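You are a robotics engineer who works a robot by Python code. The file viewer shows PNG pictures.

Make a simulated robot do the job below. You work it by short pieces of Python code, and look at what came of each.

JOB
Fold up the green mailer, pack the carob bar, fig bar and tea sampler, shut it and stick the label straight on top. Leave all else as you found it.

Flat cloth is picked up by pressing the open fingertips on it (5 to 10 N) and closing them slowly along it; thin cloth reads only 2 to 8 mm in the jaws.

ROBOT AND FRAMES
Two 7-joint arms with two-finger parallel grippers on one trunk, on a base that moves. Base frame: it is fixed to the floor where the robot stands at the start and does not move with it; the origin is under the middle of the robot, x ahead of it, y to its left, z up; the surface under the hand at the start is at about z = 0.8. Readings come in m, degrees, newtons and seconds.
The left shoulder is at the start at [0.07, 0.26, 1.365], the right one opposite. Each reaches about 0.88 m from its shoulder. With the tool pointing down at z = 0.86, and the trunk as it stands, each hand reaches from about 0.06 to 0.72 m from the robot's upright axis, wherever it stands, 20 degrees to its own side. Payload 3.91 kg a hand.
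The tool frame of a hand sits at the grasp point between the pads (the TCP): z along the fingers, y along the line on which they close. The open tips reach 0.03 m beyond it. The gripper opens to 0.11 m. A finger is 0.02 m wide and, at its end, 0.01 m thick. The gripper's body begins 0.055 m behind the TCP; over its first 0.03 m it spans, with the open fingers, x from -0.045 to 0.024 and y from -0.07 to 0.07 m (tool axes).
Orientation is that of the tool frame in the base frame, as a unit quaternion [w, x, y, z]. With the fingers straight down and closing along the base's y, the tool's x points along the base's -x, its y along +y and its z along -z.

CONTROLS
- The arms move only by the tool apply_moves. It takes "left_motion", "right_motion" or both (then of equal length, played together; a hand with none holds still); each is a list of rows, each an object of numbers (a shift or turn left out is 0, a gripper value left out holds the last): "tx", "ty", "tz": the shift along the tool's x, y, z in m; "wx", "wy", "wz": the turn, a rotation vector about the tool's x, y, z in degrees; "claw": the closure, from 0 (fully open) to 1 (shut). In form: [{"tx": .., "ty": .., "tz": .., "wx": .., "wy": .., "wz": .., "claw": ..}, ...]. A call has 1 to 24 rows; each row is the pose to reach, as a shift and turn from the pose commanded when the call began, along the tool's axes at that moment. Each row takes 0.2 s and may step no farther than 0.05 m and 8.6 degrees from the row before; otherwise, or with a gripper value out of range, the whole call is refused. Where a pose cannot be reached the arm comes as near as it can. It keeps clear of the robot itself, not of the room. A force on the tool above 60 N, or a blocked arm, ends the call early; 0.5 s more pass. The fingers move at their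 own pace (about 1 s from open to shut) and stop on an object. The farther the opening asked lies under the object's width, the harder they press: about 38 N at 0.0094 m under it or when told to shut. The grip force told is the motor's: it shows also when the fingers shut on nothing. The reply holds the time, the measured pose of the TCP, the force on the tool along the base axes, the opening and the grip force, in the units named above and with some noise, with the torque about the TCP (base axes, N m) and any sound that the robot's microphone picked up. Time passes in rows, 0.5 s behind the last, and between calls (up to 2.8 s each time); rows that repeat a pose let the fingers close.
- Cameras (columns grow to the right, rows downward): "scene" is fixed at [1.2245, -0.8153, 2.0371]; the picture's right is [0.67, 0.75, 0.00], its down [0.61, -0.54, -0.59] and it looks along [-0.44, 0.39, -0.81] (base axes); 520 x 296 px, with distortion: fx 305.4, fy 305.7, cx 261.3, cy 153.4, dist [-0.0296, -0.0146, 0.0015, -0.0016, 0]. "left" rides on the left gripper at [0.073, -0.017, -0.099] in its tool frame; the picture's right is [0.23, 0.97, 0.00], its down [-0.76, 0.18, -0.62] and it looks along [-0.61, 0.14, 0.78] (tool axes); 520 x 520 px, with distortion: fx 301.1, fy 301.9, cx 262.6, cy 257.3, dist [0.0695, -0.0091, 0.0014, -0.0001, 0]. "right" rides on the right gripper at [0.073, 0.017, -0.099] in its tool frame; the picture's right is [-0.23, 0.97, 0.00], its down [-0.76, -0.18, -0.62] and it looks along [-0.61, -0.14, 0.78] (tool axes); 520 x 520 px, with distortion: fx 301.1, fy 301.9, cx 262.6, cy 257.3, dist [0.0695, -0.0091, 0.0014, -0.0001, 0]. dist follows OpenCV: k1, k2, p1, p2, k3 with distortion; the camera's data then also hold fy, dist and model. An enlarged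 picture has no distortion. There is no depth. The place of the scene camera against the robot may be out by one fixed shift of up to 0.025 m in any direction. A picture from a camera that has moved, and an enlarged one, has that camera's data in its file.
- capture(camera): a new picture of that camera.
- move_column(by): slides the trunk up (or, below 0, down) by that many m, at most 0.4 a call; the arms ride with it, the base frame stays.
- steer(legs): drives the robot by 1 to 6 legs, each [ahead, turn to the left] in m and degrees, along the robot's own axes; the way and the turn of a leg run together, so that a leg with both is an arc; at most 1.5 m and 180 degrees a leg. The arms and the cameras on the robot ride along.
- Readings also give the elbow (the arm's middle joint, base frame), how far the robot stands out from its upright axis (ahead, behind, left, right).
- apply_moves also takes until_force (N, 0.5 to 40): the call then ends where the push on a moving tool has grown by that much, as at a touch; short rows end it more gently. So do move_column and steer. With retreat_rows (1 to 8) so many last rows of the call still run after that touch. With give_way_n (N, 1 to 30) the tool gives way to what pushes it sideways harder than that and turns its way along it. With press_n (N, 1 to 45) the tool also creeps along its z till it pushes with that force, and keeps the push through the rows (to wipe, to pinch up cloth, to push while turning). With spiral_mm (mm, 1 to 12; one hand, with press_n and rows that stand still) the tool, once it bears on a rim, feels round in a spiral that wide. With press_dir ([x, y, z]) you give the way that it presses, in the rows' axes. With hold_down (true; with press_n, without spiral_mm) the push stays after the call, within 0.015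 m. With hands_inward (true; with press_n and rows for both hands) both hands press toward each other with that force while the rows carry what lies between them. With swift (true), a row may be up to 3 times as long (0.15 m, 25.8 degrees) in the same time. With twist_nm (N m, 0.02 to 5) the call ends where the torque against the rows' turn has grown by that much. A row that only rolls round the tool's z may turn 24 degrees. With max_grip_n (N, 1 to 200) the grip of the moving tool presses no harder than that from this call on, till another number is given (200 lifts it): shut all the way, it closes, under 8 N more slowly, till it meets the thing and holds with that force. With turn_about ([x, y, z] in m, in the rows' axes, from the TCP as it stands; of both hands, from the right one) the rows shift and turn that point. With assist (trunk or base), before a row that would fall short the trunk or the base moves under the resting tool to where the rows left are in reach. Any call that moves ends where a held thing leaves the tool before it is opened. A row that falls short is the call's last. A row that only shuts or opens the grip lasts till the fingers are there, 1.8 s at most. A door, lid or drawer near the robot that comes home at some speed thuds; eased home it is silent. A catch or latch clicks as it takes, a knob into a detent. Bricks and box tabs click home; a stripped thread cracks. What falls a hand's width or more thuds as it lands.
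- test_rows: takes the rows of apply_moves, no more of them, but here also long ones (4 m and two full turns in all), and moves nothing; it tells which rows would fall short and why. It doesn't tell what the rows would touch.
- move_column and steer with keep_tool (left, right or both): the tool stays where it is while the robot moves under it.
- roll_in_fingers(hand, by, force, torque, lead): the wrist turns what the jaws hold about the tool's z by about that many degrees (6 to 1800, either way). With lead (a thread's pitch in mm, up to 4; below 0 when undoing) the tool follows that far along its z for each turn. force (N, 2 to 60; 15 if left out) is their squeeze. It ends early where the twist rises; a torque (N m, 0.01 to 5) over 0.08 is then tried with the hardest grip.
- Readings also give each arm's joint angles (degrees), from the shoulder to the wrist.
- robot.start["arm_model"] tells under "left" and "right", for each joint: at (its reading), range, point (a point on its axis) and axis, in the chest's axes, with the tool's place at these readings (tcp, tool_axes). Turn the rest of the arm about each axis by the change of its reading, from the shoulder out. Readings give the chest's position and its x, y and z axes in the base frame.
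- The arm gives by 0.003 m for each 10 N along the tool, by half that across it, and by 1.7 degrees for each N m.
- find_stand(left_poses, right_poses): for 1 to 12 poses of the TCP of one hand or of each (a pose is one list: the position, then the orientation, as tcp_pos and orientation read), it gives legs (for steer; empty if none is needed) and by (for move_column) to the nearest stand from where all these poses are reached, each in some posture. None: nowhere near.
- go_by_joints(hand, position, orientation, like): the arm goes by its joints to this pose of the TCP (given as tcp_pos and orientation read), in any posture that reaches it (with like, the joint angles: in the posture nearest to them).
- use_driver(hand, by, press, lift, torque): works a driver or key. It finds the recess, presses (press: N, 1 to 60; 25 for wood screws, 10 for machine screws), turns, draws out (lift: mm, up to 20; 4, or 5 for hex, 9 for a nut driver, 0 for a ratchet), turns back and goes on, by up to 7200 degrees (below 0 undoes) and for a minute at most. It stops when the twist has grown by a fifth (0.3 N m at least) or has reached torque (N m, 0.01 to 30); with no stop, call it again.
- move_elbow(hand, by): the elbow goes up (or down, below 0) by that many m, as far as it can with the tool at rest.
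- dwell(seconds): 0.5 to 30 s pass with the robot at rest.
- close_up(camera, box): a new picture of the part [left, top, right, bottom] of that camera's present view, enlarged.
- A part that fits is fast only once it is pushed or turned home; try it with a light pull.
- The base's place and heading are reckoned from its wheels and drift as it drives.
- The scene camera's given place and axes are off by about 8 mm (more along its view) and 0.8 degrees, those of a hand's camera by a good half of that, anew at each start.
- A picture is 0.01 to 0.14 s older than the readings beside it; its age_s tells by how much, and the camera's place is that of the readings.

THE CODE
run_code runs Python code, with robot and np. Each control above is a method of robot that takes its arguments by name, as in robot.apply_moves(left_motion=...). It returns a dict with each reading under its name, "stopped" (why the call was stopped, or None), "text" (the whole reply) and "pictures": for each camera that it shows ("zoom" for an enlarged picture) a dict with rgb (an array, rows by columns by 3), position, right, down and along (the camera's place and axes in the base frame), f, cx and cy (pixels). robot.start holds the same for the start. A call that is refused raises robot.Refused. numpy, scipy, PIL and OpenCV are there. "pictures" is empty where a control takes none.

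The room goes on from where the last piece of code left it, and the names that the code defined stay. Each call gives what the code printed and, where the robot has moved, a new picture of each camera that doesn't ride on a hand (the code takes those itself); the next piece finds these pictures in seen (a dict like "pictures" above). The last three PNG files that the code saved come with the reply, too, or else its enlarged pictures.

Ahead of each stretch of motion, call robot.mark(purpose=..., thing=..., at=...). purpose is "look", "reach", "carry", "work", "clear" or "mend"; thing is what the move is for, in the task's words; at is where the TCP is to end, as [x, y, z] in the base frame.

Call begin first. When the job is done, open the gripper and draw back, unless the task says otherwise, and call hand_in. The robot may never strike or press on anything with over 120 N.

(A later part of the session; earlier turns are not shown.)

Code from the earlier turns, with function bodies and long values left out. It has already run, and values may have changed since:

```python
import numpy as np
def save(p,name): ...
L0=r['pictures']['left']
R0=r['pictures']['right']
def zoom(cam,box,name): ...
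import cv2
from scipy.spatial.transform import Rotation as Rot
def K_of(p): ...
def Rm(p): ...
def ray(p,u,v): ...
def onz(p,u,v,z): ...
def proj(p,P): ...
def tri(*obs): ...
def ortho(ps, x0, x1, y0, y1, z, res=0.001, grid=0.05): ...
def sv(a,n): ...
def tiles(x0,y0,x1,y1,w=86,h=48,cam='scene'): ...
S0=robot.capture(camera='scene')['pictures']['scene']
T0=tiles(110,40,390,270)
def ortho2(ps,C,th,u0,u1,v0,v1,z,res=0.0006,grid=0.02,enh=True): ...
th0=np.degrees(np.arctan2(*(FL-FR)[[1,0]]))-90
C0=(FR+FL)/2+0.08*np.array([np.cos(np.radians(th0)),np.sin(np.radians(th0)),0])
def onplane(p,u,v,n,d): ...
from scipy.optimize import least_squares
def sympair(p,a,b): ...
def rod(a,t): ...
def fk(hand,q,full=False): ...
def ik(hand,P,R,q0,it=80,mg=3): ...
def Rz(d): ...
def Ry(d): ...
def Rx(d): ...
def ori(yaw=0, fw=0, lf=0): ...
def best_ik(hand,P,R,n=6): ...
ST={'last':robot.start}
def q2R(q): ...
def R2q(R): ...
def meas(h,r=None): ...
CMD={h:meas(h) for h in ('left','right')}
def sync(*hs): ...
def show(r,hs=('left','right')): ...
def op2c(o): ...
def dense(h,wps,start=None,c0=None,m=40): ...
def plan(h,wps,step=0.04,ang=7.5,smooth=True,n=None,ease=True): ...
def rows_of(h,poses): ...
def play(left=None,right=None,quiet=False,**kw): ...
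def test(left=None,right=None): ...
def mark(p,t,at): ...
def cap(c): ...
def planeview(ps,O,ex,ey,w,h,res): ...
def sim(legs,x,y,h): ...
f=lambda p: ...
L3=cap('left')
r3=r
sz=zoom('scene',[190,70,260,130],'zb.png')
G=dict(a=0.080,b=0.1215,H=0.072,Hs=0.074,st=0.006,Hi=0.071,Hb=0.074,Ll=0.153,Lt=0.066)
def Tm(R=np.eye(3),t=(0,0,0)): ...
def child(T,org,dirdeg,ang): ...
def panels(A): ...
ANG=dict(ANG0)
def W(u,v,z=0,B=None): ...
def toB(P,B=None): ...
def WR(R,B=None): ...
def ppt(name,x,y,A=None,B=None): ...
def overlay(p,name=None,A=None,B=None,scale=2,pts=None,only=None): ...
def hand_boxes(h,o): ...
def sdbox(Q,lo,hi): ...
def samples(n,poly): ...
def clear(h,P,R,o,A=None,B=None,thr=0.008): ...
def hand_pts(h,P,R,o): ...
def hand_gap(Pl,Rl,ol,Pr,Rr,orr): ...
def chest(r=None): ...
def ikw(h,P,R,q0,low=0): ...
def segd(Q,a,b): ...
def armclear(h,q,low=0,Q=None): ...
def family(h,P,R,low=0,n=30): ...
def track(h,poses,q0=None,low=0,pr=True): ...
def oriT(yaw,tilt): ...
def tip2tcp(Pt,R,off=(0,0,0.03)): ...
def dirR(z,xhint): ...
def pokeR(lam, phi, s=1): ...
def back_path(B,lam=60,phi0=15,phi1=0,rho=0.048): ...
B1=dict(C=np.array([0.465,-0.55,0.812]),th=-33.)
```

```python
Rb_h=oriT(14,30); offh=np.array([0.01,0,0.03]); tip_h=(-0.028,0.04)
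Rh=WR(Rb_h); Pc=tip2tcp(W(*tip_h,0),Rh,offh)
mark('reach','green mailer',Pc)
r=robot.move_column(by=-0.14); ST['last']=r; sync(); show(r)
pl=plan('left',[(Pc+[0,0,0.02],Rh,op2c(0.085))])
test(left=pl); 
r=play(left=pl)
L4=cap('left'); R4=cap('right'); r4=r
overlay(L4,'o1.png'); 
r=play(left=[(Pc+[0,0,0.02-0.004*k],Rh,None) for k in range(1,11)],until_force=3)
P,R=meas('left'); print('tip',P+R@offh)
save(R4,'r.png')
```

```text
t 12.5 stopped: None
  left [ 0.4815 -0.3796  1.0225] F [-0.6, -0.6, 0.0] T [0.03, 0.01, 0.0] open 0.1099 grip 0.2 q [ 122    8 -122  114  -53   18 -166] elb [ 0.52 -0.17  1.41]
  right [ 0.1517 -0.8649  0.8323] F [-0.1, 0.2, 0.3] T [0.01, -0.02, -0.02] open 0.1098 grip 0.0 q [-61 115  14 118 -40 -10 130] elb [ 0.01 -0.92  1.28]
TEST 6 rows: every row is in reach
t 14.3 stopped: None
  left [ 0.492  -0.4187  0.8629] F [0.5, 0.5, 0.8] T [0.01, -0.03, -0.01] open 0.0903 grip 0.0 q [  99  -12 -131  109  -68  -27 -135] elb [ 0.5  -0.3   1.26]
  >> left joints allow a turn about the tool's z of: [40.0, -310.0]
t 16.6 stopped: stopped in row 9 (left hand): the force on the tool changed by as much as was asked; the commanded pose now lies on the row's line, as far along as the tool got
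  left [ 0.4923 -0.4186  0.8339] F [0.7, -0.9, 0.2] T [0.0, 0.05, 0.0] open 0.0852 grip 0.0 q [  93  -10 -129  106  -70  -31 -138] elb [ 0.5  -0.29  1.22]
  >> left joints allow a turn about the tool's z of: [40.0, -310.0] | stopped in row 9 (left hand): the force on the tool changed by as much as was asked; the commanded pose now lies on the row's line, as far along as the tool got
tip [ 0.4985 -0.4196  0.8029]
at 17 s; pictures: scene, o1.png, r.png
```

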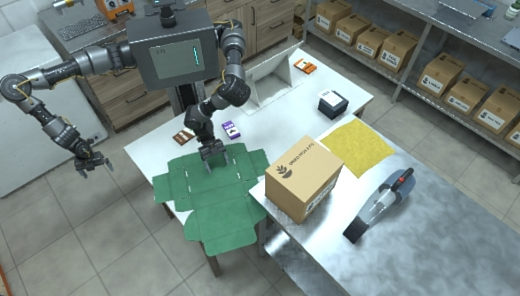

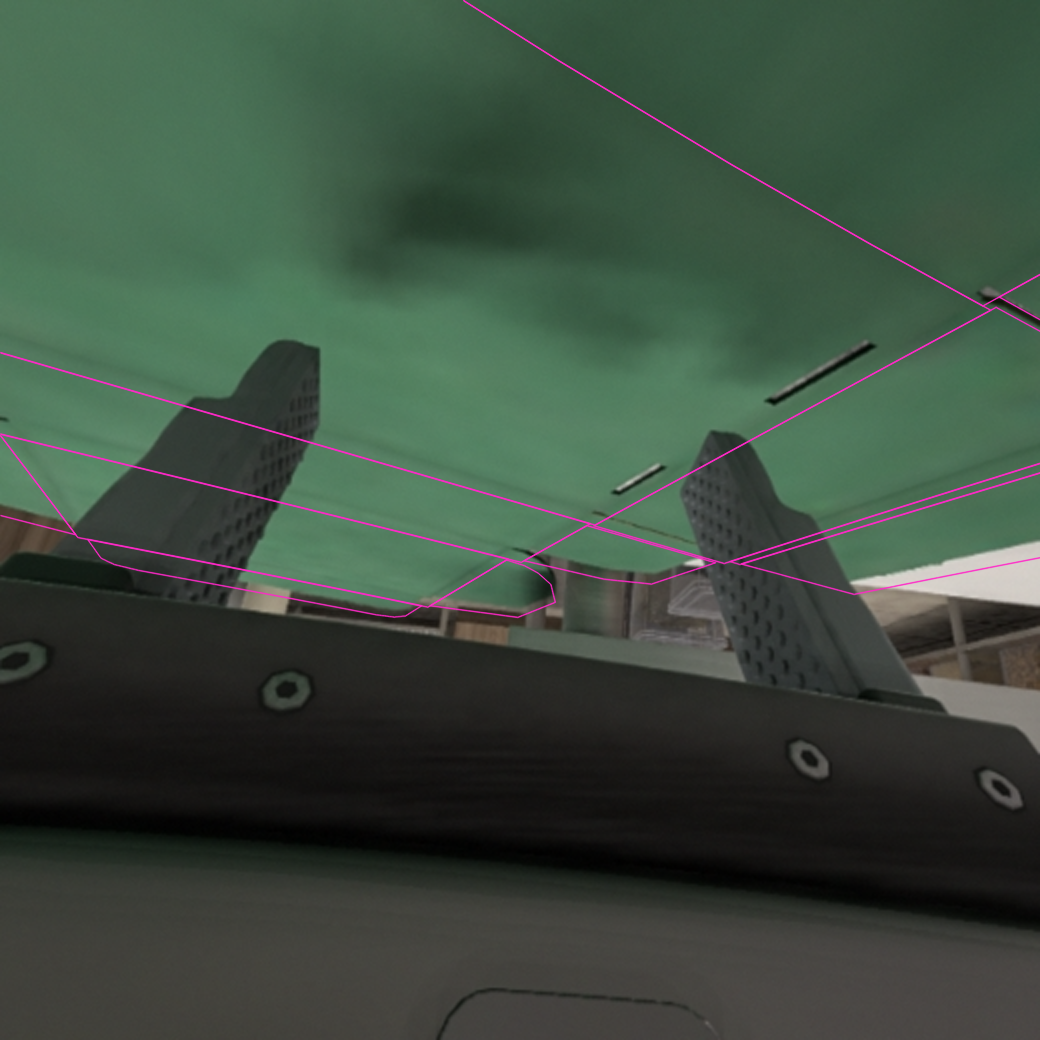

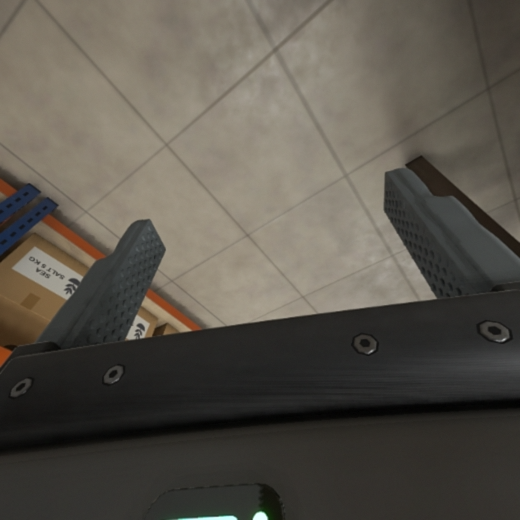

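```python
L5=cap('left'); r5=ST['last']
def crop(p,box,s=6,name=None,gain=1.0):
    x0,y0,x1,y1=box; im=p['rgb'][y0:y1,x0:x1]
    im=cv2.resize(im,None,fx=s,fy=s,interpolation=cv2.INTER_CUBIC); im=np.clip(im.astype(float)*gain,0,255).astype(np.uint8)
    st=10 if s>=5 else 20
    for x in range((x0//st+1)*st,x1,st):
        X=int((x-x0+0.5)*s); cv2.line(im,(X,0),(X,6),(255,0,0),1); cv2.putText(im,str(x),(X-10,16),0,0.35,(255,0,0),1)
        for y in range((y0//st+1)*st,y1,st): cv2.circle(im,(X,int((y-y0+0.5)*s)),1,(255,0,0),-1)
    for y in range((y0//st+1)*st,y1,st):
        Y=int((y-y0+0.5)*s); cv2.putText(im,str(y),(0,Y+4),0,0.35,(255,0,0),1)
    if name: sv(im,name)
    return im
a=np.hstack([crop(L0,(95,150,165,230),7,gain=1.6),crop(L0,(345,200,415,280),7,gain=1.6)])
b=np.hstack([crop(R0,(115,205,185,285),7,gain=1.6),crop(R0,(365,155,435,235),7,gain=1.6)])
sv(np.vstack([a,b]),'o1.png')
save(L5,'l.png')
print({k:v for k,v in L5.items() if k!='rgb'}); P,R=meas('left'); print(R.T@(L5['position']-P), R.T@Rm(L5))
```

```text
{'position': array([ 0.3778, -0.4177,  0.8845]), 'right': array([-0.0376,  0.993 , -0.1125]), 'down': array([0.3746, 0.1184, 0.9196]), 'along': array([ 0.9265, -0.0076, -0.3763]), 'f': 301.1, 'cx': 262.6, 'cy': 257.3, 'fy': 301.9, 'dist': array([ 0.0695, -0.0091,  0.0014, -0.0001,  0.    ]), 'model': 'radial', 'age_s': 0.044}
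[ 0.0729 -0.0174 -0.1003] [[ 0.2272 -0.762  -0.6064]
 [ 0.9739  0.1784  0.1406]
 [ 0.001  -0.6225  0.7827]]
at 17 s; pictures: o1.png, l.png
```

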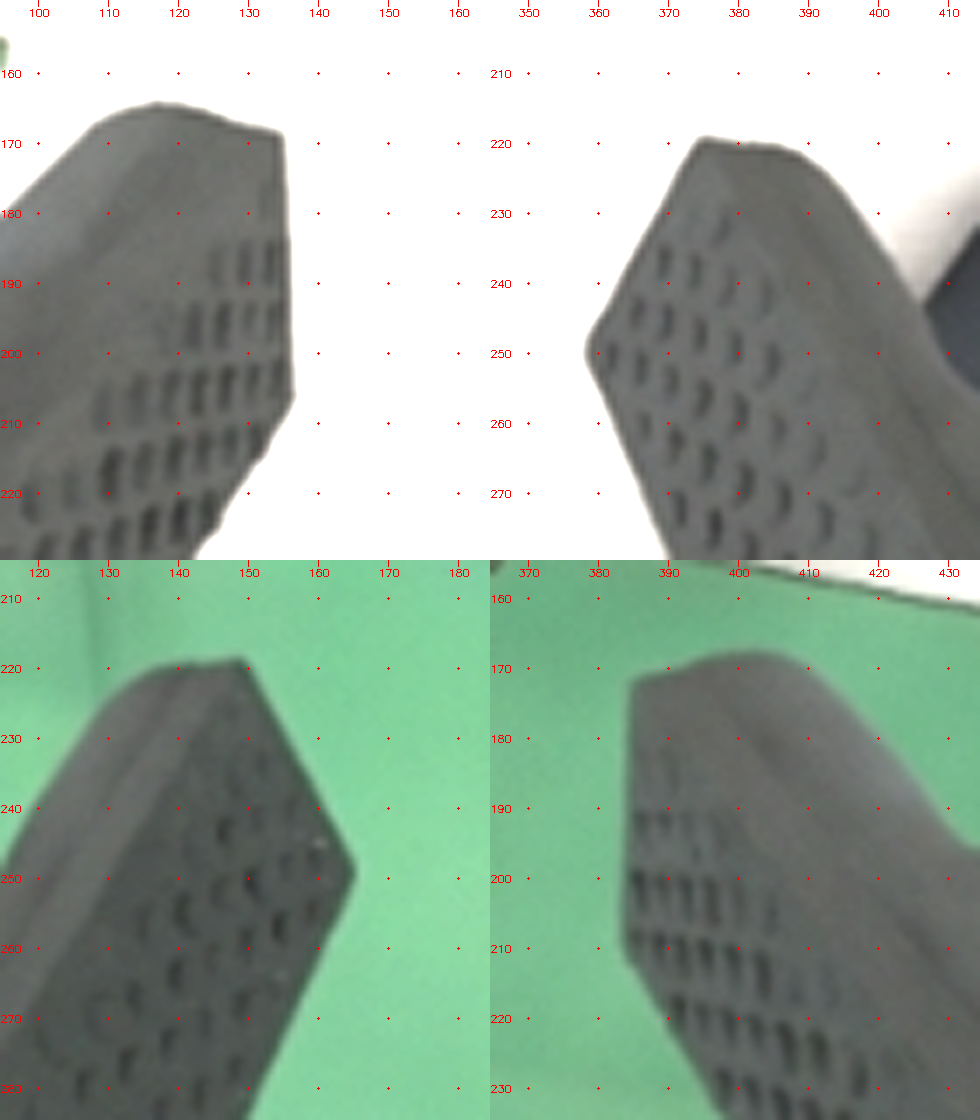

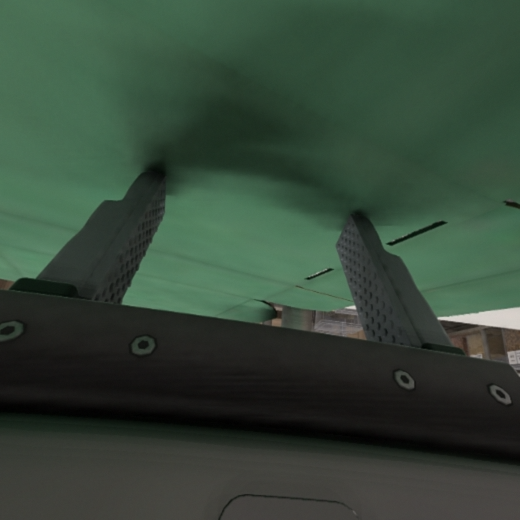

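```python
def nomcam(h):
    p=L0 if h=='left' else R0; P,R=meas(h,robot.start)
    return dict(p,position=R.T@(p['position']-P),right=R.T@p['right'],down=R.T@p['down'],along=R.T@p['along'])
def adj(p,d):
    # d: shift (3) and turn (3, rad) in the camera's own axes
    M=Rm(p); M2=M@Rot.from_rotvec(d[3:6]).as_matrix()
    return dict(p,position=np.array(p['position'])+M@d[:3],right=M2[:,0],down=M2[:,1],along=M2[:,2])
tips=lambda o,w=0.01,z=0.03: np.array([(w,-o/2,z),(-w,-o/2,z),(w,o/2,z),(-w,o/2,z)])
obsT={'left':np.array([(135.1,168.6),(136.7,206.7),(374.6,218.8),(357.8,249.8)]),'right':np.array([(149.7,218.3),(165.7,249.3),(384.4,171.6),(382.9,210.0)])}
for h in obsT:
    print(h,nomcam(h)['position'],'\n',proj(nomcam(h),tips(0.11))-obsT[h])
sv(np.vstack([crop(L3,(90,20,330,200),4),]),'o1.png')
sv(np.vstack([crop(L4,(280,120,520,300),4),crop(L5,(280,180,520,300),4)]),'o2.png')
```

```text
left [ 0.0743 -0.0175 -0.0997] 
 [[11.5127  2.4193]
 [10.4285  3.2854]
 [ 0.4602  0.658 ]
 [ 0.1543  1.0387]]
right [ 0.073   0.0163 -0.0988] 
 [[-0.1908 -1.3575]
 [ 1.2333 -0.4923]
 [-3.3204 -4.4665]
 [-2.6181 -3.169 ]]
at 17 s; pictures: o1.png, o2.png
```

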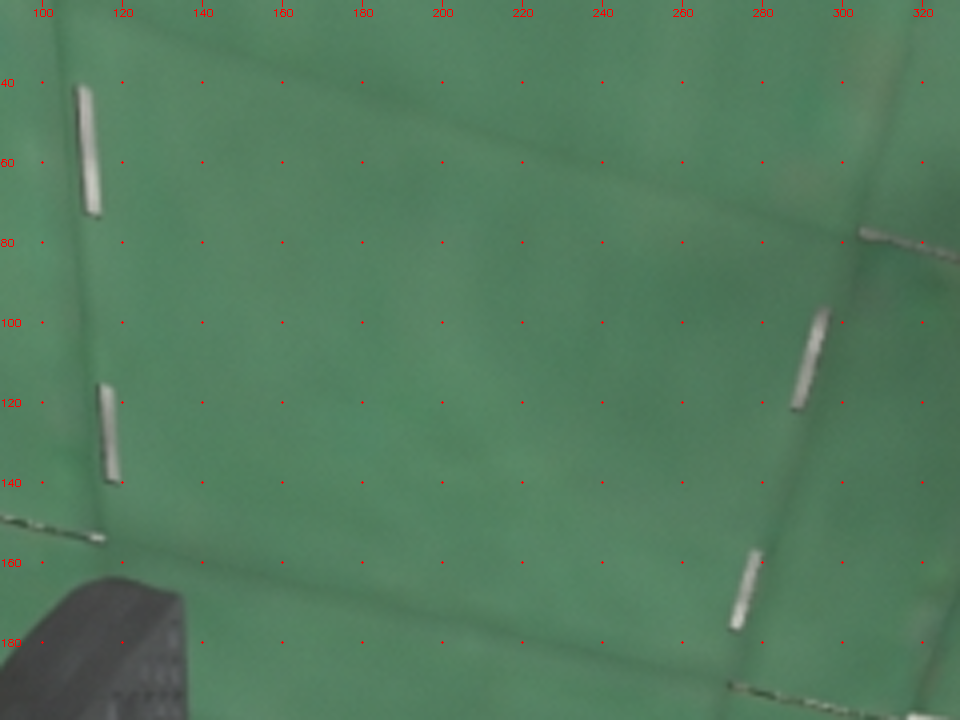

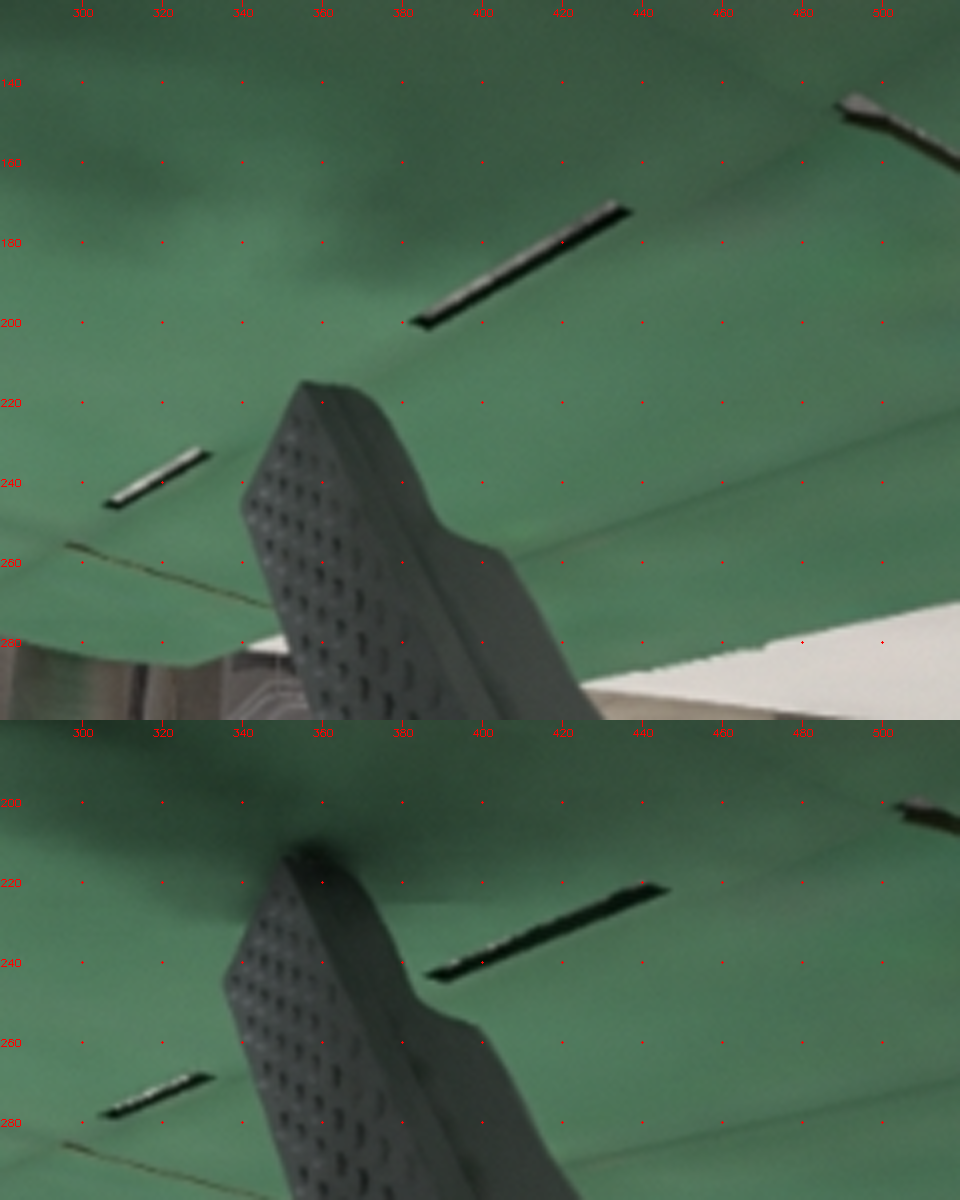

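```python
sl=lambda u,s:(u,s*0.1168)
obs=[(L3,sl(-0.058,-1),(110,40.6)),(L3,sl(-0.026,-1),(112.8,74.2)),(L3,sl(0.026,-1),(115.6,115.3)),(L3,sl(0.058,-1),(117.6,140.5)),
(L3,sl(-0.058,1),(295.5,96.8)),(L3,sl(-0.026,1),(288.8,122.3)),(L3,sl(0.026,1),(278.8,157)),(L3,sl(0.058,1),(273,177.6)),
(L4,sl(-0.058,1),(435.5,170.8)),(L4,sl(-0.026,1),(384.3,200.8)),(L4,sl(0.026,1),(330.5,232)),(L4,sl(0.058,1),(306.6,246.3)),
(L5,sl(-0.058,1),(444,221)),(L5,sl(-0.026,1),(388,244)),(L5,sl(0.026,1),(330.6,268)),(L5,sl(0.058,1),(305.5,278.5))]
def res(x):
    d=x[:6]; B=dict(C=x[6:9],th=x[9]); s=x[10]; out=[]
    for p,(u,v),uv in obs: out+=list((proj(adj(p,d),W(u*s,v*s,0,B))[0]-uv)/0.8)
    out+=list(((proj(adj(nomcam('left'),d),tips(0.11,x[11],x[12]))-obsT['left'])/0.7).ravel())
    out+=list(d[:3]/0.004)+list(d[3:]/0.008)+[(x[11]-0.01)/0.0005,(x[12]-0.03)/0.0005,(x[8]-0.803)/0.002]
    return np.array(out)
s=least_squares(res,np.r_[np.zeros(6),0.507,-0.4675,0.803,-23.1,1,0.01,0.03],x_scale=np.r_[[.003]*3,[.01]*3,[.003]*3,1,.01,.001,.001]); print(s.x,np.round(s.fun,1))
CAL={'left':s.x[:6].copy()}; xL=s.x.copy()
def resR(x):
    return np.r_[((proj(adj(nomcam('right'),x),tips(0.11,xL[11],xL[12]))-obsT['right'])/0.7).ravel(),x[:3]/0.004,x[3:]/0.008]
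s=least_squares(resR,np.zeros(6),x_scale=[.003]*3+[.01]*3); print(s.x,np.round(s.fun,1)); CAL['right']=s.x.copy()
```

```text
[  0.0006  -0.0005   0.0062  -0.0028   0.0103   0.0025   0.5143  -0.4639   0.8028 -23.2462   0.9959   0.0094   0.0299] [ 0.2  1.  -0.3 -1.9  0.2  1.4 -0.2 -0.7  0.6 -0.1  0.1 -0.5  0.   1.   0.4 -0.4 -1.  -0.3 -0.1 -0.8 -1.   0.3 -0.8 -0.1  0.   0.3  1.3 -0.   0.4
  0.4  0.6  0.4  0.3 -0.5 -0.1  0.6 -0.1  0.2 -0.2 -0.2  0.1 -0.1  1.6 -0.4  1.3  0.3 -1.2 -0.1 -0.1]
[-0.0005 -0.0012  0.0018  0.0009  0.0016 -0.0124] [-0.2  0.7  0.2 -0.2 -0.1  0.2  0.  -0.8 -0.1 -0.3  0.5  0.1  0.2 -1.6]
at 17 s; pictures: none, as the robot has not moved
```

```python
BOX=dict(C=xL[6:9].copy(),th=float(xL[9])); BOX0=dict(BOX); ZB=0.8028; ZT=0.8005
cL3=adj(L3,CAL['left'])
sv(ortho2([cL3],BOX['C'],BOX['th'],-0.18,0.40,-0.31,0.31,ZB,res=0.00055,enh=False),'o1.png')
print('right edge',onz(cL3,32,131,ZT),onz(cL3,72,192,ZT),'far edge',onz(cL3,310,219,ZT),onz(cL3,519,186,ZT))
print('steel corner',onz(cL3,263,264,0.875),'carton',onz(cL3,289,290,0.875))
sr=zoom('scene',[55,125,135,170],'za.png')
```

```text
right edge [ 0.4941 -0.7037  0.8005] [ 0.5873 -0.7026  0.8005] far edge [ 0.7015 -0.3272  0.8005] [0.699  0.0007 0.8005]
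steel corner [ 0.7273 -0.4161  0.875 ] carton [ 0.7943 -0.3805  0.875 ]
za.png 6.30 times; it has an f, cx and cy of its own (295, 520, 3)
at 17 s; pictures: o1.png, za.png
```

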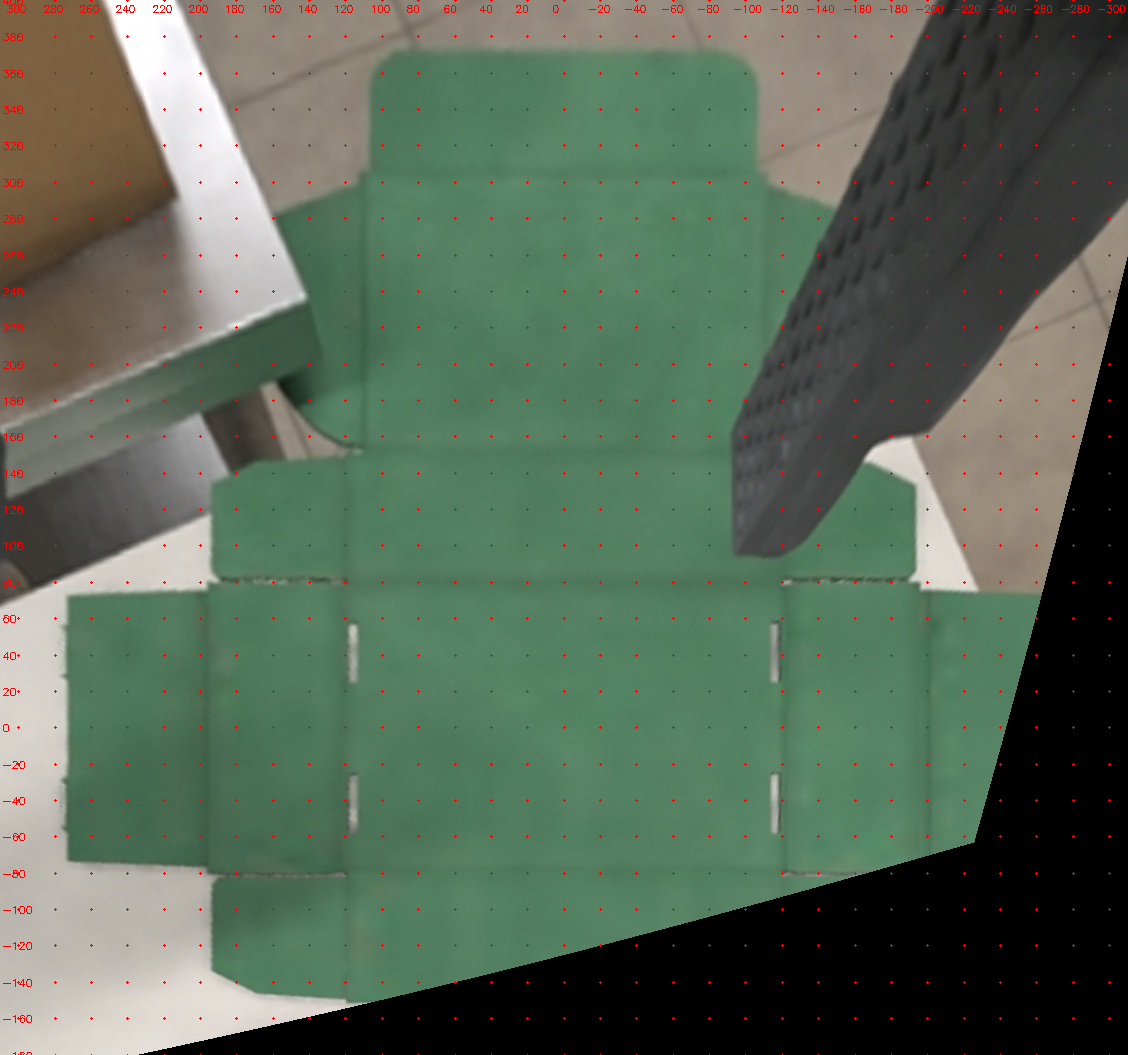

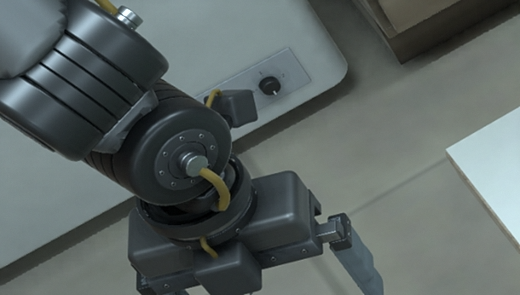

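```python
Bs=dict(C=C0,th=th0)
Q=[(u,v) for u in (-0.15,0,0.15,0.3) for v in (-0.25,0,0.25)]
px=[proj(S0,W(u*1.004,v*1.004,0,Bs))[0] for u,v in Q]
P3,R3_=meas('left',r3)
ft=[(P3+R3_@np.array([-0.01,-0.06,0.03]),(139,244.5)),(P3+R3_@np.array([-0.01,0.06,0.03]),(286,211))]
def adjS(p,d):
    M=Rot.from_rotvec(d[3:6]).as_matrix()@Rm(p); return dict(p,position=np.array(p['position'])+d[:3],right=M[:,0],down=M[:,1],along=M[:,2])
def resS(d):
    o=[(proj(adjS(S0,d),W(u,v,0,BOX0))[0]-q)/0.2 for (u,v),q in zip(Q,px)]+[(proj(adjS(sz,d),X)[0]-q)/2.0 for X,q in ft]
    return np.r_[np.ravel(o),d[:3]/0.025,d[3:]/0.015]
s=least_squares(resS,np.zeros(6),x_scale=[.01]*6); print(s.x,np.round(s.fun,1)); CAL['scene']=s.x.copy()
def cal(c,p): return adjS(p,CAL['scene']) if c=='scene' else adj(p,CAL[c])
def cap(c): return cal(c,robot.capture(camera=c)['pictures'][c])
def zm(c,box): return cal(c,robot.close_up(camera=c,box=[int(x) for x in box])['pictures']['zoom'])
cT0=[cal('scene',p) for p in [S0]+T0]
sv(ortho(cT0,0.05,0.72,-0.6,0.56,0.818,res=0.001),'o1.png')
B1=dict(C=np.array([0.470,-0.547,ZB]),th=-33.)
P,R=meas('left'); Pb=toB(P); Rb=Rz(-BOX['th'])@R
poses=[]
for t in (0.04,0.13,0.25,0.38,0.51,0.64,0.76,0.87,0.96,1,1):
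    Bt=dict(C=BOX['C']+(B1['C']-BOX['C'])*np.array([t**1.3,t,0]),th=BOX['th']+(B1['th']-BOX['th'])*t)
    poses.append((W(*Pb,B=Bt),WR(Rb,Bt),None))
slide=poses; test(left=slide)
bp=back_path(B1,76,0,0,0.05)
Rp=bp[0][1]; Pp=bp[0][0]-Rp[:,2]*0.09+[0,0,-0.02]
print(Pp,toB(Pp,B1))
prr=plan('right',[(Pp,Rp,1.0)]); test(right=prr); track('right',prr)
for P,R,c in prr: print(P,clear('right',P,R,0.11*(1-c),{},B1), 'ymax %.3f'%hand_pts('right',P,R,0.11*(1-c))[:,1].max())
```

```text
[ 0.0101  0.0276 -0.0106 -0.0009 -0.0031  0.0137] [ 0.  -0.2 -0.1 -0.1 -0.2 -0.1  0.2 -0.  -0.   0.1 -0.2  0.1  0.3  0.1  0.   0.2 -0.3  0.3  0.5  0.1  0.1  0.2 -0.4  0.3  0.5 -0.8 -0.5 -1.2  0.4
  1.1 -0.4 -0.1 -0.2  0.9]
TEST 11 rows: every row is in reach
[ 0.4475 -0.8203  0.8001] [ 0.13   -0.2414 -0.0027]
TEST 12 rows: right hand would fall short: row 4, 5, 6, 7, 8, 9, 10, 11, 12 (row 4: joint 1 at its end (1 is at the shoulder); short by 0.006 m and 1.0 degrees; another posture of the arm reaches the last pose; with assist the robot looks for a place from which the rows are in reach)
   end q [-63 117  16  97  14  47 151] err 0.2099 clr 0.493 elb [ 0.03 -0.92  1.28]
[ 0.1678 -0.8625  0.8305] [] ymax -0.791
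[ 0.1947 -0.8584  0.8276] [] ymax -0.795
[ 0.2216 -0.8544  0.8247] [] ymax -0.797
[ 0.2485 -0.8503  0.8218] [] ymax -0.796
[ 0.2754 -0.8462  0.8188] [] ymax -0.796
[ 0.3023 -0.8422  0.8159] [] ymax -0.795
[ 0.3292 -0.8381  0.813 ] [] ymax -0.795
[ 0.3561 -0.8341  0.8101] ['f+/iR 3'] ymax -0.794
[ 0.383  -0.83    0.8071] ['f+/iR -0'] ymax -0.793
[ 0.4099 -0.826   0.8042] [] ymax -0.792
[ 0.4368 -0.8219  0.8013] [] ymax -0.789
[ 0.4475 -0.8203  0.8001] [] ymax -0.788
at 17 s; pictures: scene, o1.png
```

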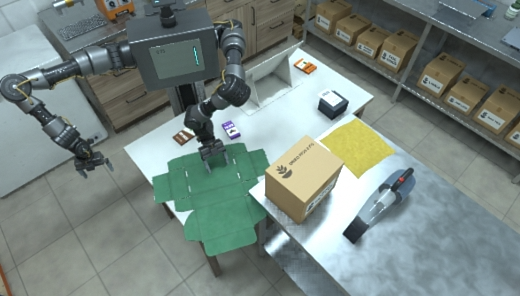

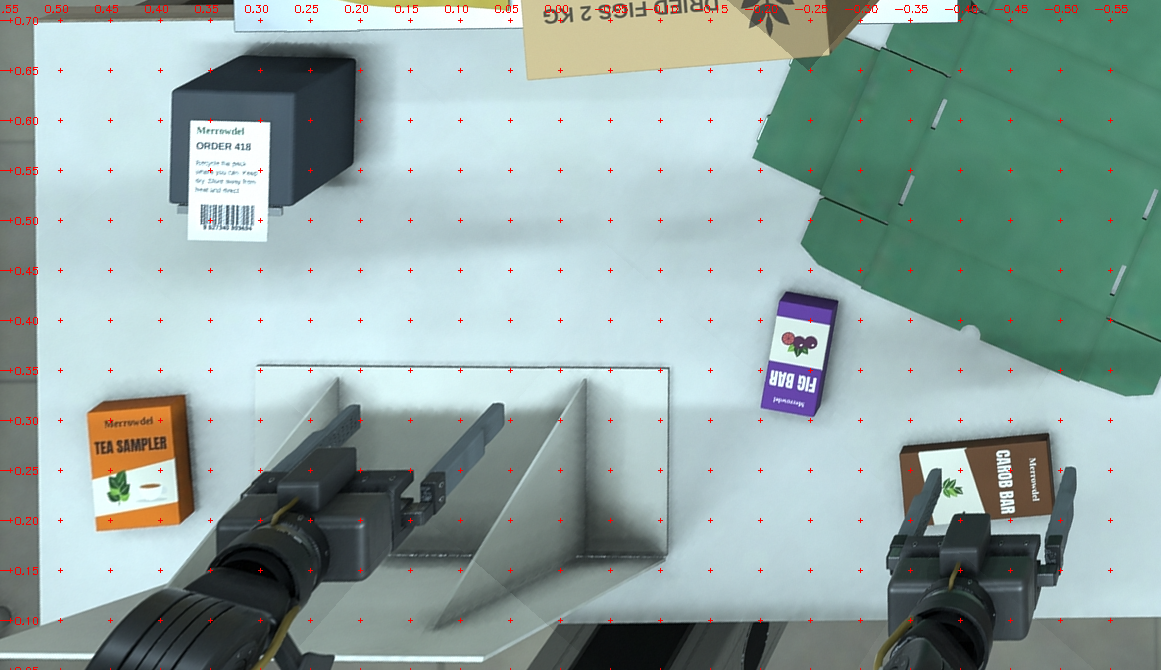

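```python
mark('work','green mailer',slide[-1][0])
sync('left'); P,R=CMD['left']
dn=(R.T@np.array([0,0,-1.])).tolist()
hold=[(P,R,None)]*3
r=play(left=hold+slide,press_n=7,press_dir=dn,hold_down=True)
BOX=dict(B1)
S=zm('scene',[130,120,290,270]); overlay(S,'o1.png'); L=cap('left'); overlay(L,'o2.png')
def jpath(h,q1):
    q0=np.array(ST['last'][h+'_joint angles']); c,Rc=chest()
    for t in np.linspace(0,1,9):
        p,R=fk(h,q0+(q1-q0)*t); p=Rc@p+c; R=Rc@R; Hh=hand_pts(h,p,R,0.11); print('  ',p,'ymax %.3f zmin %.3f'%(Hh[:,1].max(),Hh[:,2].min()))
Pp=W(0.13,-0.29,0.005)
q,e,el=ikw('right',Pp,Rp,[50,45,-75,65,-30,50,120]); print(q,e,el); jpath('right',q)
```

```text
t 19.7 stopped: None
  left [ 0.4559 -0.4975  0.8332] F [2.1, 1.8, 6.9] T [-0.05, -0.08, 0.08] open 0.0846 grip 0.1 q [  92  -19 -127   96  -68  -28 -149] elb [ 0.47 -0.34  1.22]
  >> left joints allow a turn about the tool's z of: [20.0, -330.0]
[ 56.6774  37.0636 -95.177   23.2886 -26.6832  87.1372 118.6238] 0.00015720835604752717 [ 0.1643 -0.8365  1.045 ]
   [ 0.1518 -0.8644  0.8325] ymax -0.788 zmin 0.802
   [ 0.1138 -0.9306  0.8301] ymax -0.843 zmin 0.794
   [ 0.0822 -0.9605  0.8075] ymax -0.874 zmin 0.761
   [ 0.0751 -0.9604  0.7688] ymax -0.885 zmin 0.712
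   [ 0.1011 -0.9409  0.7278] ymax -0.880 zmin 0.662
   [ 0.1585 -0.9133  0.7004] ymax -0.870 zmin 0.630
   [ 0.2383 -0.8875  0.6996] ymax -0.855 zmin 0.628
   [ 0.3293 -0.8699  0.7336] ymax -0.833 zmin 0.662
   [ 0.421  -0.8609  0.8078] ymax -0.818 zmin 0.737
at 20 s; pictures: scene, o1.png, o2.png
```

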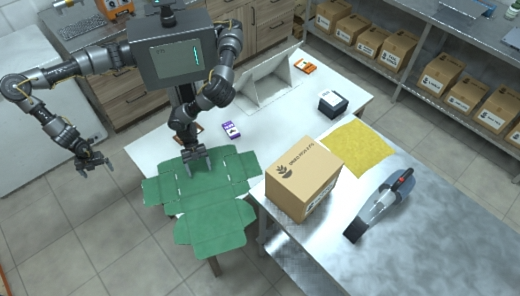

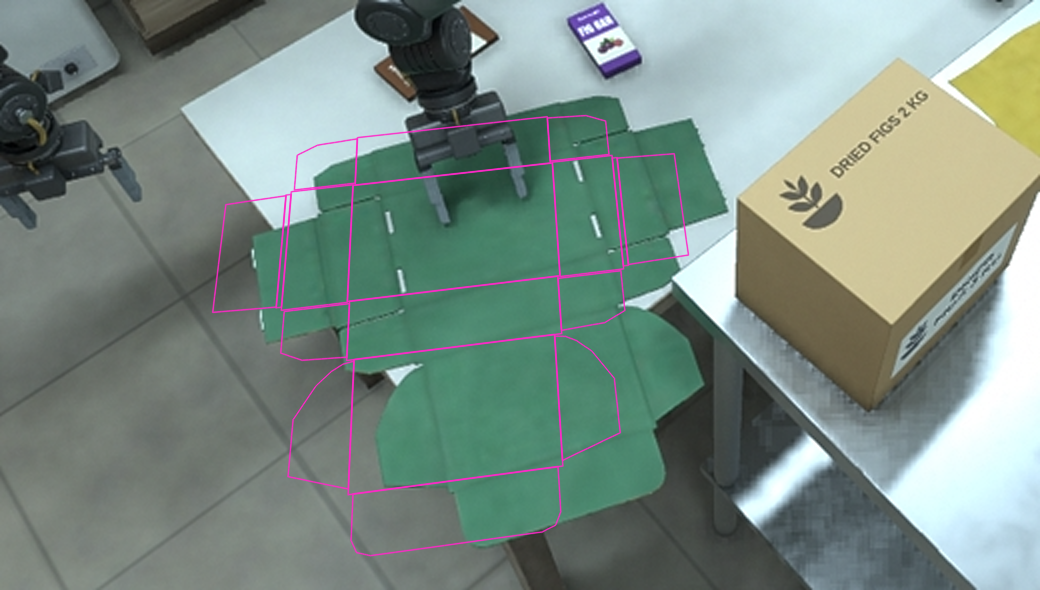

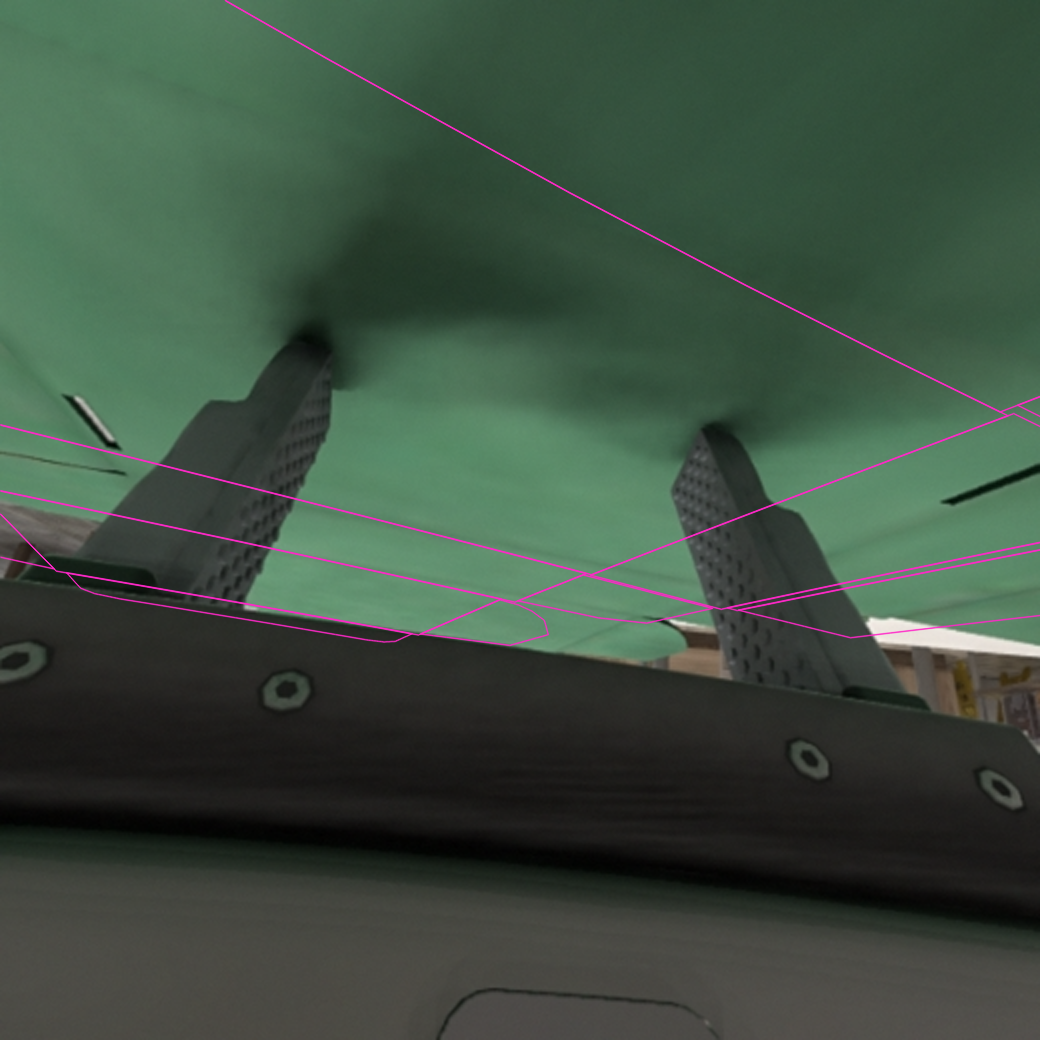

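```python
print(r['text'])
S=zm('scene',[165,140,265,200]); sv(crop(S,(0,0,520,295),2),'o1.png')
```

```text
clock: 19.7
left_tcp_pos: [0.4559, -0.4975, 0.8332]
left_orientation: [0.256, 0.157, 0.953, -0.042]
left_contact_force: [2.1, 1.8, 6.9]
left_still pressing with: 7
left_torque: [-0.05, -0.08, 0.08]
left_opening: 0.0846
left_finger_force: 0.1
left_joint angles: [91.8, -18.9, -127.0, 95.5, -67.6, -28.1, -148.6]
left_elbow: [0.4677, -0.3369, 1.2161]
right_tcp_pos: [0.1517, -0.8648, 0.832]
right_orientation: [0.0, 0.197, 0.98, 0.0]
right_contact_force: [0.0, 0.4, -0.2]
right_torque: [0.0, 0.0, -0.01]
right_opening: 0.1098
right_finger_force: 0.0
right_joint angles: [-60.7, 114.4, 14.1, 118.2, -40.8, -9.7, 130.0]
right_elbow: [0.0113, -0.9216, 1.2781]
left joints allow a turn about the tool's z of: [20.0, -330.0]
trunk travel left (down, up): [-0.733, 0.207]
robot x, y, heading: [0.0338, -0.2797, -22.8]
stands out: [0.5, 0.284, 0.333, 0.683]
chest position: [0.033, -0.2794, 1.2229]
chest axes: [[0.9225, -0.3859, 0.0005], [0.3859, 0.9225, -0.0003], [-0.0004, 0.0005, 1.0]]
at 20 s; pictures: o1.png
```

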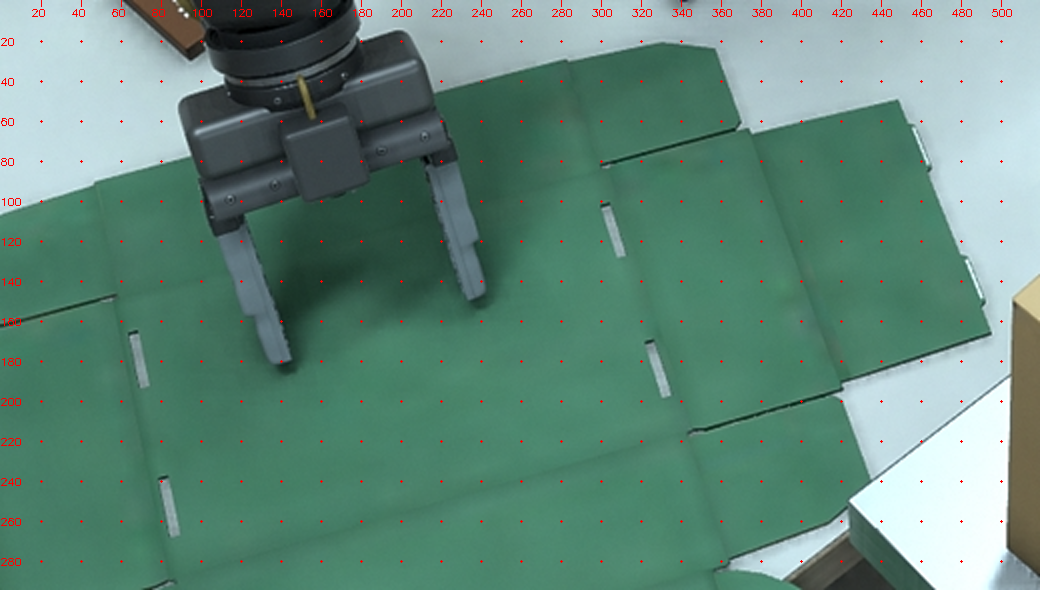

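```python
def fitbox(obs,B=None,free=(),A=None,fixpose=False,pr=True):
    # obs: (picture, panel, (x,y) on the panel, pixel)
    B=B or BOX; A=dict(A if A is not None else ANG)
    def un(x):
        Bx=B if fixpose else dict(C=np.array([x[0],x[1],ZB]),th=x[2]); Ax=dict(A); Ax.update({k:x[3+i] for i,k in enumerate(free)}); return Bx,Ax
    def f(x):
        Bx,Ax=un(x); return np.r_[np.ravel([proj(p,ppt(n,*xy,A=Ax,B=Bx))[0]-uv for p,n,xy,uv in obs]),1e-3*(x[3:]-x0[3:]),(x[:3]-x0[:3])*(1 if fixpose else 1e-4)]
    x0=np.r_[B['C'][:2],B['th'],[A[k] for k in free]]
    s=least_squares(f,x0,x_scale=np.r_[.01,.01,3,[10]*len(free)]); Bx,Ax=un(s.x)
    if pr: print('box',Bx['C'],round(Bx['th'],2),{k:round(Ax[k],1) for k in free},'res',np.round(s.fun[:2*len(obs)],1))
    return Bx,Ax
sl=lambda u,s:(u*0.996,s*0.1163)
BOX,_=fitbox([(S,'base',sl(u,s),uv) for (u,s),uv in zip([(u,s) for s in (-1,1) for u in (-0.058,-0.026,0.026,0.058)],[(66,164.5),(72,193),(81,237.5),(86.7,268),(302,100.5),(310,128),(324,169.5),(333,198)])])
print('left tcp in box',toB(meas('left')[0]))
family('right',*meas('right'),0,40)
Rf=WR(pokeR(90,0)); Pf=W(0.0,-0.283,-0.001); print(Pf); family('right',Pf,Rf,0,20)
B1=dict(C=np.array([0.470,-0.547,ZB]),th=-33.)
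print(toB(meas('left')[0],B1)); family('right',W(0.0,-0.283,-0.001,B1),WR(pokeR(90,0),B1),0,20)
```

```text
box [ 0.494  -0.5075  0.8028] -22.36 {} res [ 0.3  0.8 -0.2 -0.5  0.   0.6  0.2 -0.9  0.   1.   0.2 -0.9 -0.1  0.6 -0.4 -0.6]
left tcp in box [-0.039  -0.0052  0.0304]
    [ 31  77 -48 116 -81 -17 123] [-0.07 -0.91  1.14] clr 0.493
    [ 80   0 107 116  79 -17 154] [ 0.33 -0.72  1.15] clr 0.487
    [ 55  79 -77 116 -73 -15 124] [-0.06 -0.92  1.17] clr 0.493
    [  84   79 -113  117  -65  -13  126] [-0.05 -0.92  1.2 ] clr 0.493
    [ 105   75 -140  117  -56  -12  127] [-0.03 -0.92  1.23] clr 0.493
    [-59 121   5 118 -31  -9 132] [ 0.04 -0.92  1.3 ] clr 0.493
    [107  19 143 118  31  -9 145] [ 0.26 -0.81  1.3 ] clr 0.493
    [-62 141 -17 119  -2  -7 138] [ 0.15 -0.88  1.33] clr 0.493
[ 0.3863 -0.7692  0.8018]
    [  39   26  -70   15   55  112 -169] [ 0.16 -0.76  0.95] clr 0.493
    [ 43  39 -90  38  32  91 165] [ 0.11 -0.82  0.99] clr 0.493
    [  54   26 -110   14  -55  112   83] [ 0.2  -0.78  1.01] clr 0.493
    [ 46  42 -90  44   3  88 139] [ 0.11 -0.84  1.01] clr 0.493
[-0.0388  0.0338  0.0304]
    [  30   40  -82   35   81   88 -154] [ 0.06 -0.81  0.96] clr 0.493
    [ 36  52 -93  57  46  75 169] [ 0.03 -0.86  1.01] clr 0.493
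    [ 33  51 -62  55 -52  75  93] [ 0.04 -0.86  1.01] clr 0.493
    [ 33  55 -76  64  -1  75 132] [ 0.01 -0.87  1.03] clr 0.493
at 20 s; pictures: none, as the robot has not moved
```

```python
for (u,v,z,lam) in ((0,-0.345,0.0,90),(-0.03,-0.37,0.02,80),(-0.06,-0.38,0.03,60),(-0.1,-0.38,0.04,40)):
  for like in ([33,55,-76,64,-1,75,132],[50,60,-90,80,-30,50,120]):
    Pp=W(u,v,z); Rp=WR(pokeR(lam,0)); q,e,el=ikw('right',Pp,Rp,like)
    q0=np.array(ST['last']['right_joint angles']); c,Rc=chest(); ps=[];ym=[]
    for t in np.linspace(0,1,15):
        p,R=fk('right',q0+(q-q0)*t); p=Rc@p+c; ps.append(p); ym.append(hand_pts('right',p,Rc@R,0.11)[:,1].max())
    ps=np.array(ps); print((u,v,z,lam),Pp,np.round(q),round(e,4),'zmin %.3f'%ps[:,2].min(),'ymax %.3f'%max(ym),'dev %.3f'%max(segd(p[None],ps[0],ps[-1]) for p in ps))
```

```text
(0, -0.345, 0.0, 90) [ 0.3627 -0.8266  0.8028] [ 48.  37. -92.  23.  -5. 104. 132.] 0.0001 zmin 0.719 ymax -0.788 dev 0.120
(0, -0.345, 0.0, 90) [ 0.3627 -0.8266  0.8028] [ 50.  34. -97.  18. -17. 108. 120.] 0.0001 zmin 0.699 ymax -0.788 dev 0.136
(-0.03, -0.37, 0.02, 80) [ 0.3255 -0.8383  0.8228] [  55.   53. -101.   52.   -8.   85.  128.] 0.0 zmin 0.763 ymax -0.788 dev 0.084
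(-0.03, -0.37, 0.02, 80) [ 0.3255 -0.8383  0.8228] [  57.   51. -100.   48.  -30.   87.  109.] 0.0003 zmin 0.752 ymax -0.788 dev 0.100
(-0.06, -0.38, 0.03, 60) [ 0.2939 -0.8361  0.8328] [  73.   64. -116.   75.  -24.   60.  118.] 0.0 zmin 0.780 ymax -0.774 dev 0.081
(-0.06, -0.38, 0.03, 60) [ 0.2939 -0.8361  0.8328] [ 64.  64. -99.  72. -41.  58. 107.] 0.0 zmin 0.784 ymax -0.778 dev 0.088
(-0.1, -0.38, 0.04, 40) [ 0.2569 -0.8209  0.8428] [  79.   72. -111.   96.  -42.   31.  116.] 0.0 zmin 0.807 ymax -0.753 dev 0.082
(-0.1, -0.38, 0.04, 40) [ 0.2569 -0.8209  0.8428] [ 70.  73. -98.  95. -48.  29. 113.] 0.0 zmin 0.813 ymax -0.753 dev 0.082
at 20 s; pictures: none, as the robot has not moved
```

```python
Pp=W(-0.045,-0.38,0.03); Rp=WR(pokeR(68,0)); q,e,el=ikw('right',Pp,Rp,[62,58,-105,62,-15,72,122]); print(q,e)
Pf=W(-0.01,-0.285,-0.001); Rf=WR(pokeR(88,0))
mark('reach','green mailer',Pf)
r=robot.go_by_joints(hand='right',position=Pp.tolist(),orientation=R2q(Rp),like=q.tolist()); ST['last']=r; sync('right'); show(r)
Rv=cap('right'); overlay(Rv,'o1.png')
pl=plan('right',[(W(-0.015,-0.335,0.003),Rf,op2c(0.04)),(Pf,Rf,op2c(0.035))],step=0.03); test(right=pl)
```

```text
[  66.4953   60.2315 -111.7914   65.8635  -18.2697   70.7565  120.6273] 1.541042228698314e-05
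t 24.6 stopped: None
  left [ 0.454 -0.499  0.834] F [1.2, -0.4, 8.5] T [-0.05, -0.03, -0.01] open 0.0852 grip 0.0 q [  92  -19 -127   96  -68  -28 -149] elb [ 0.46 -0.34  1.21]
  right [ 0.3069 -0.8415  0.832 ] F [0.2, -0.4, -0.2] T [0.01, 0.0, -0.02] open 0.1098 grip 0.0 q [  65   60 -107   65  -28   70  114] elb [ 0.06 -0.91  1.12]
TEST 6 rows: every row is in reach
at 25 s; pictures: scene, o1.png
```

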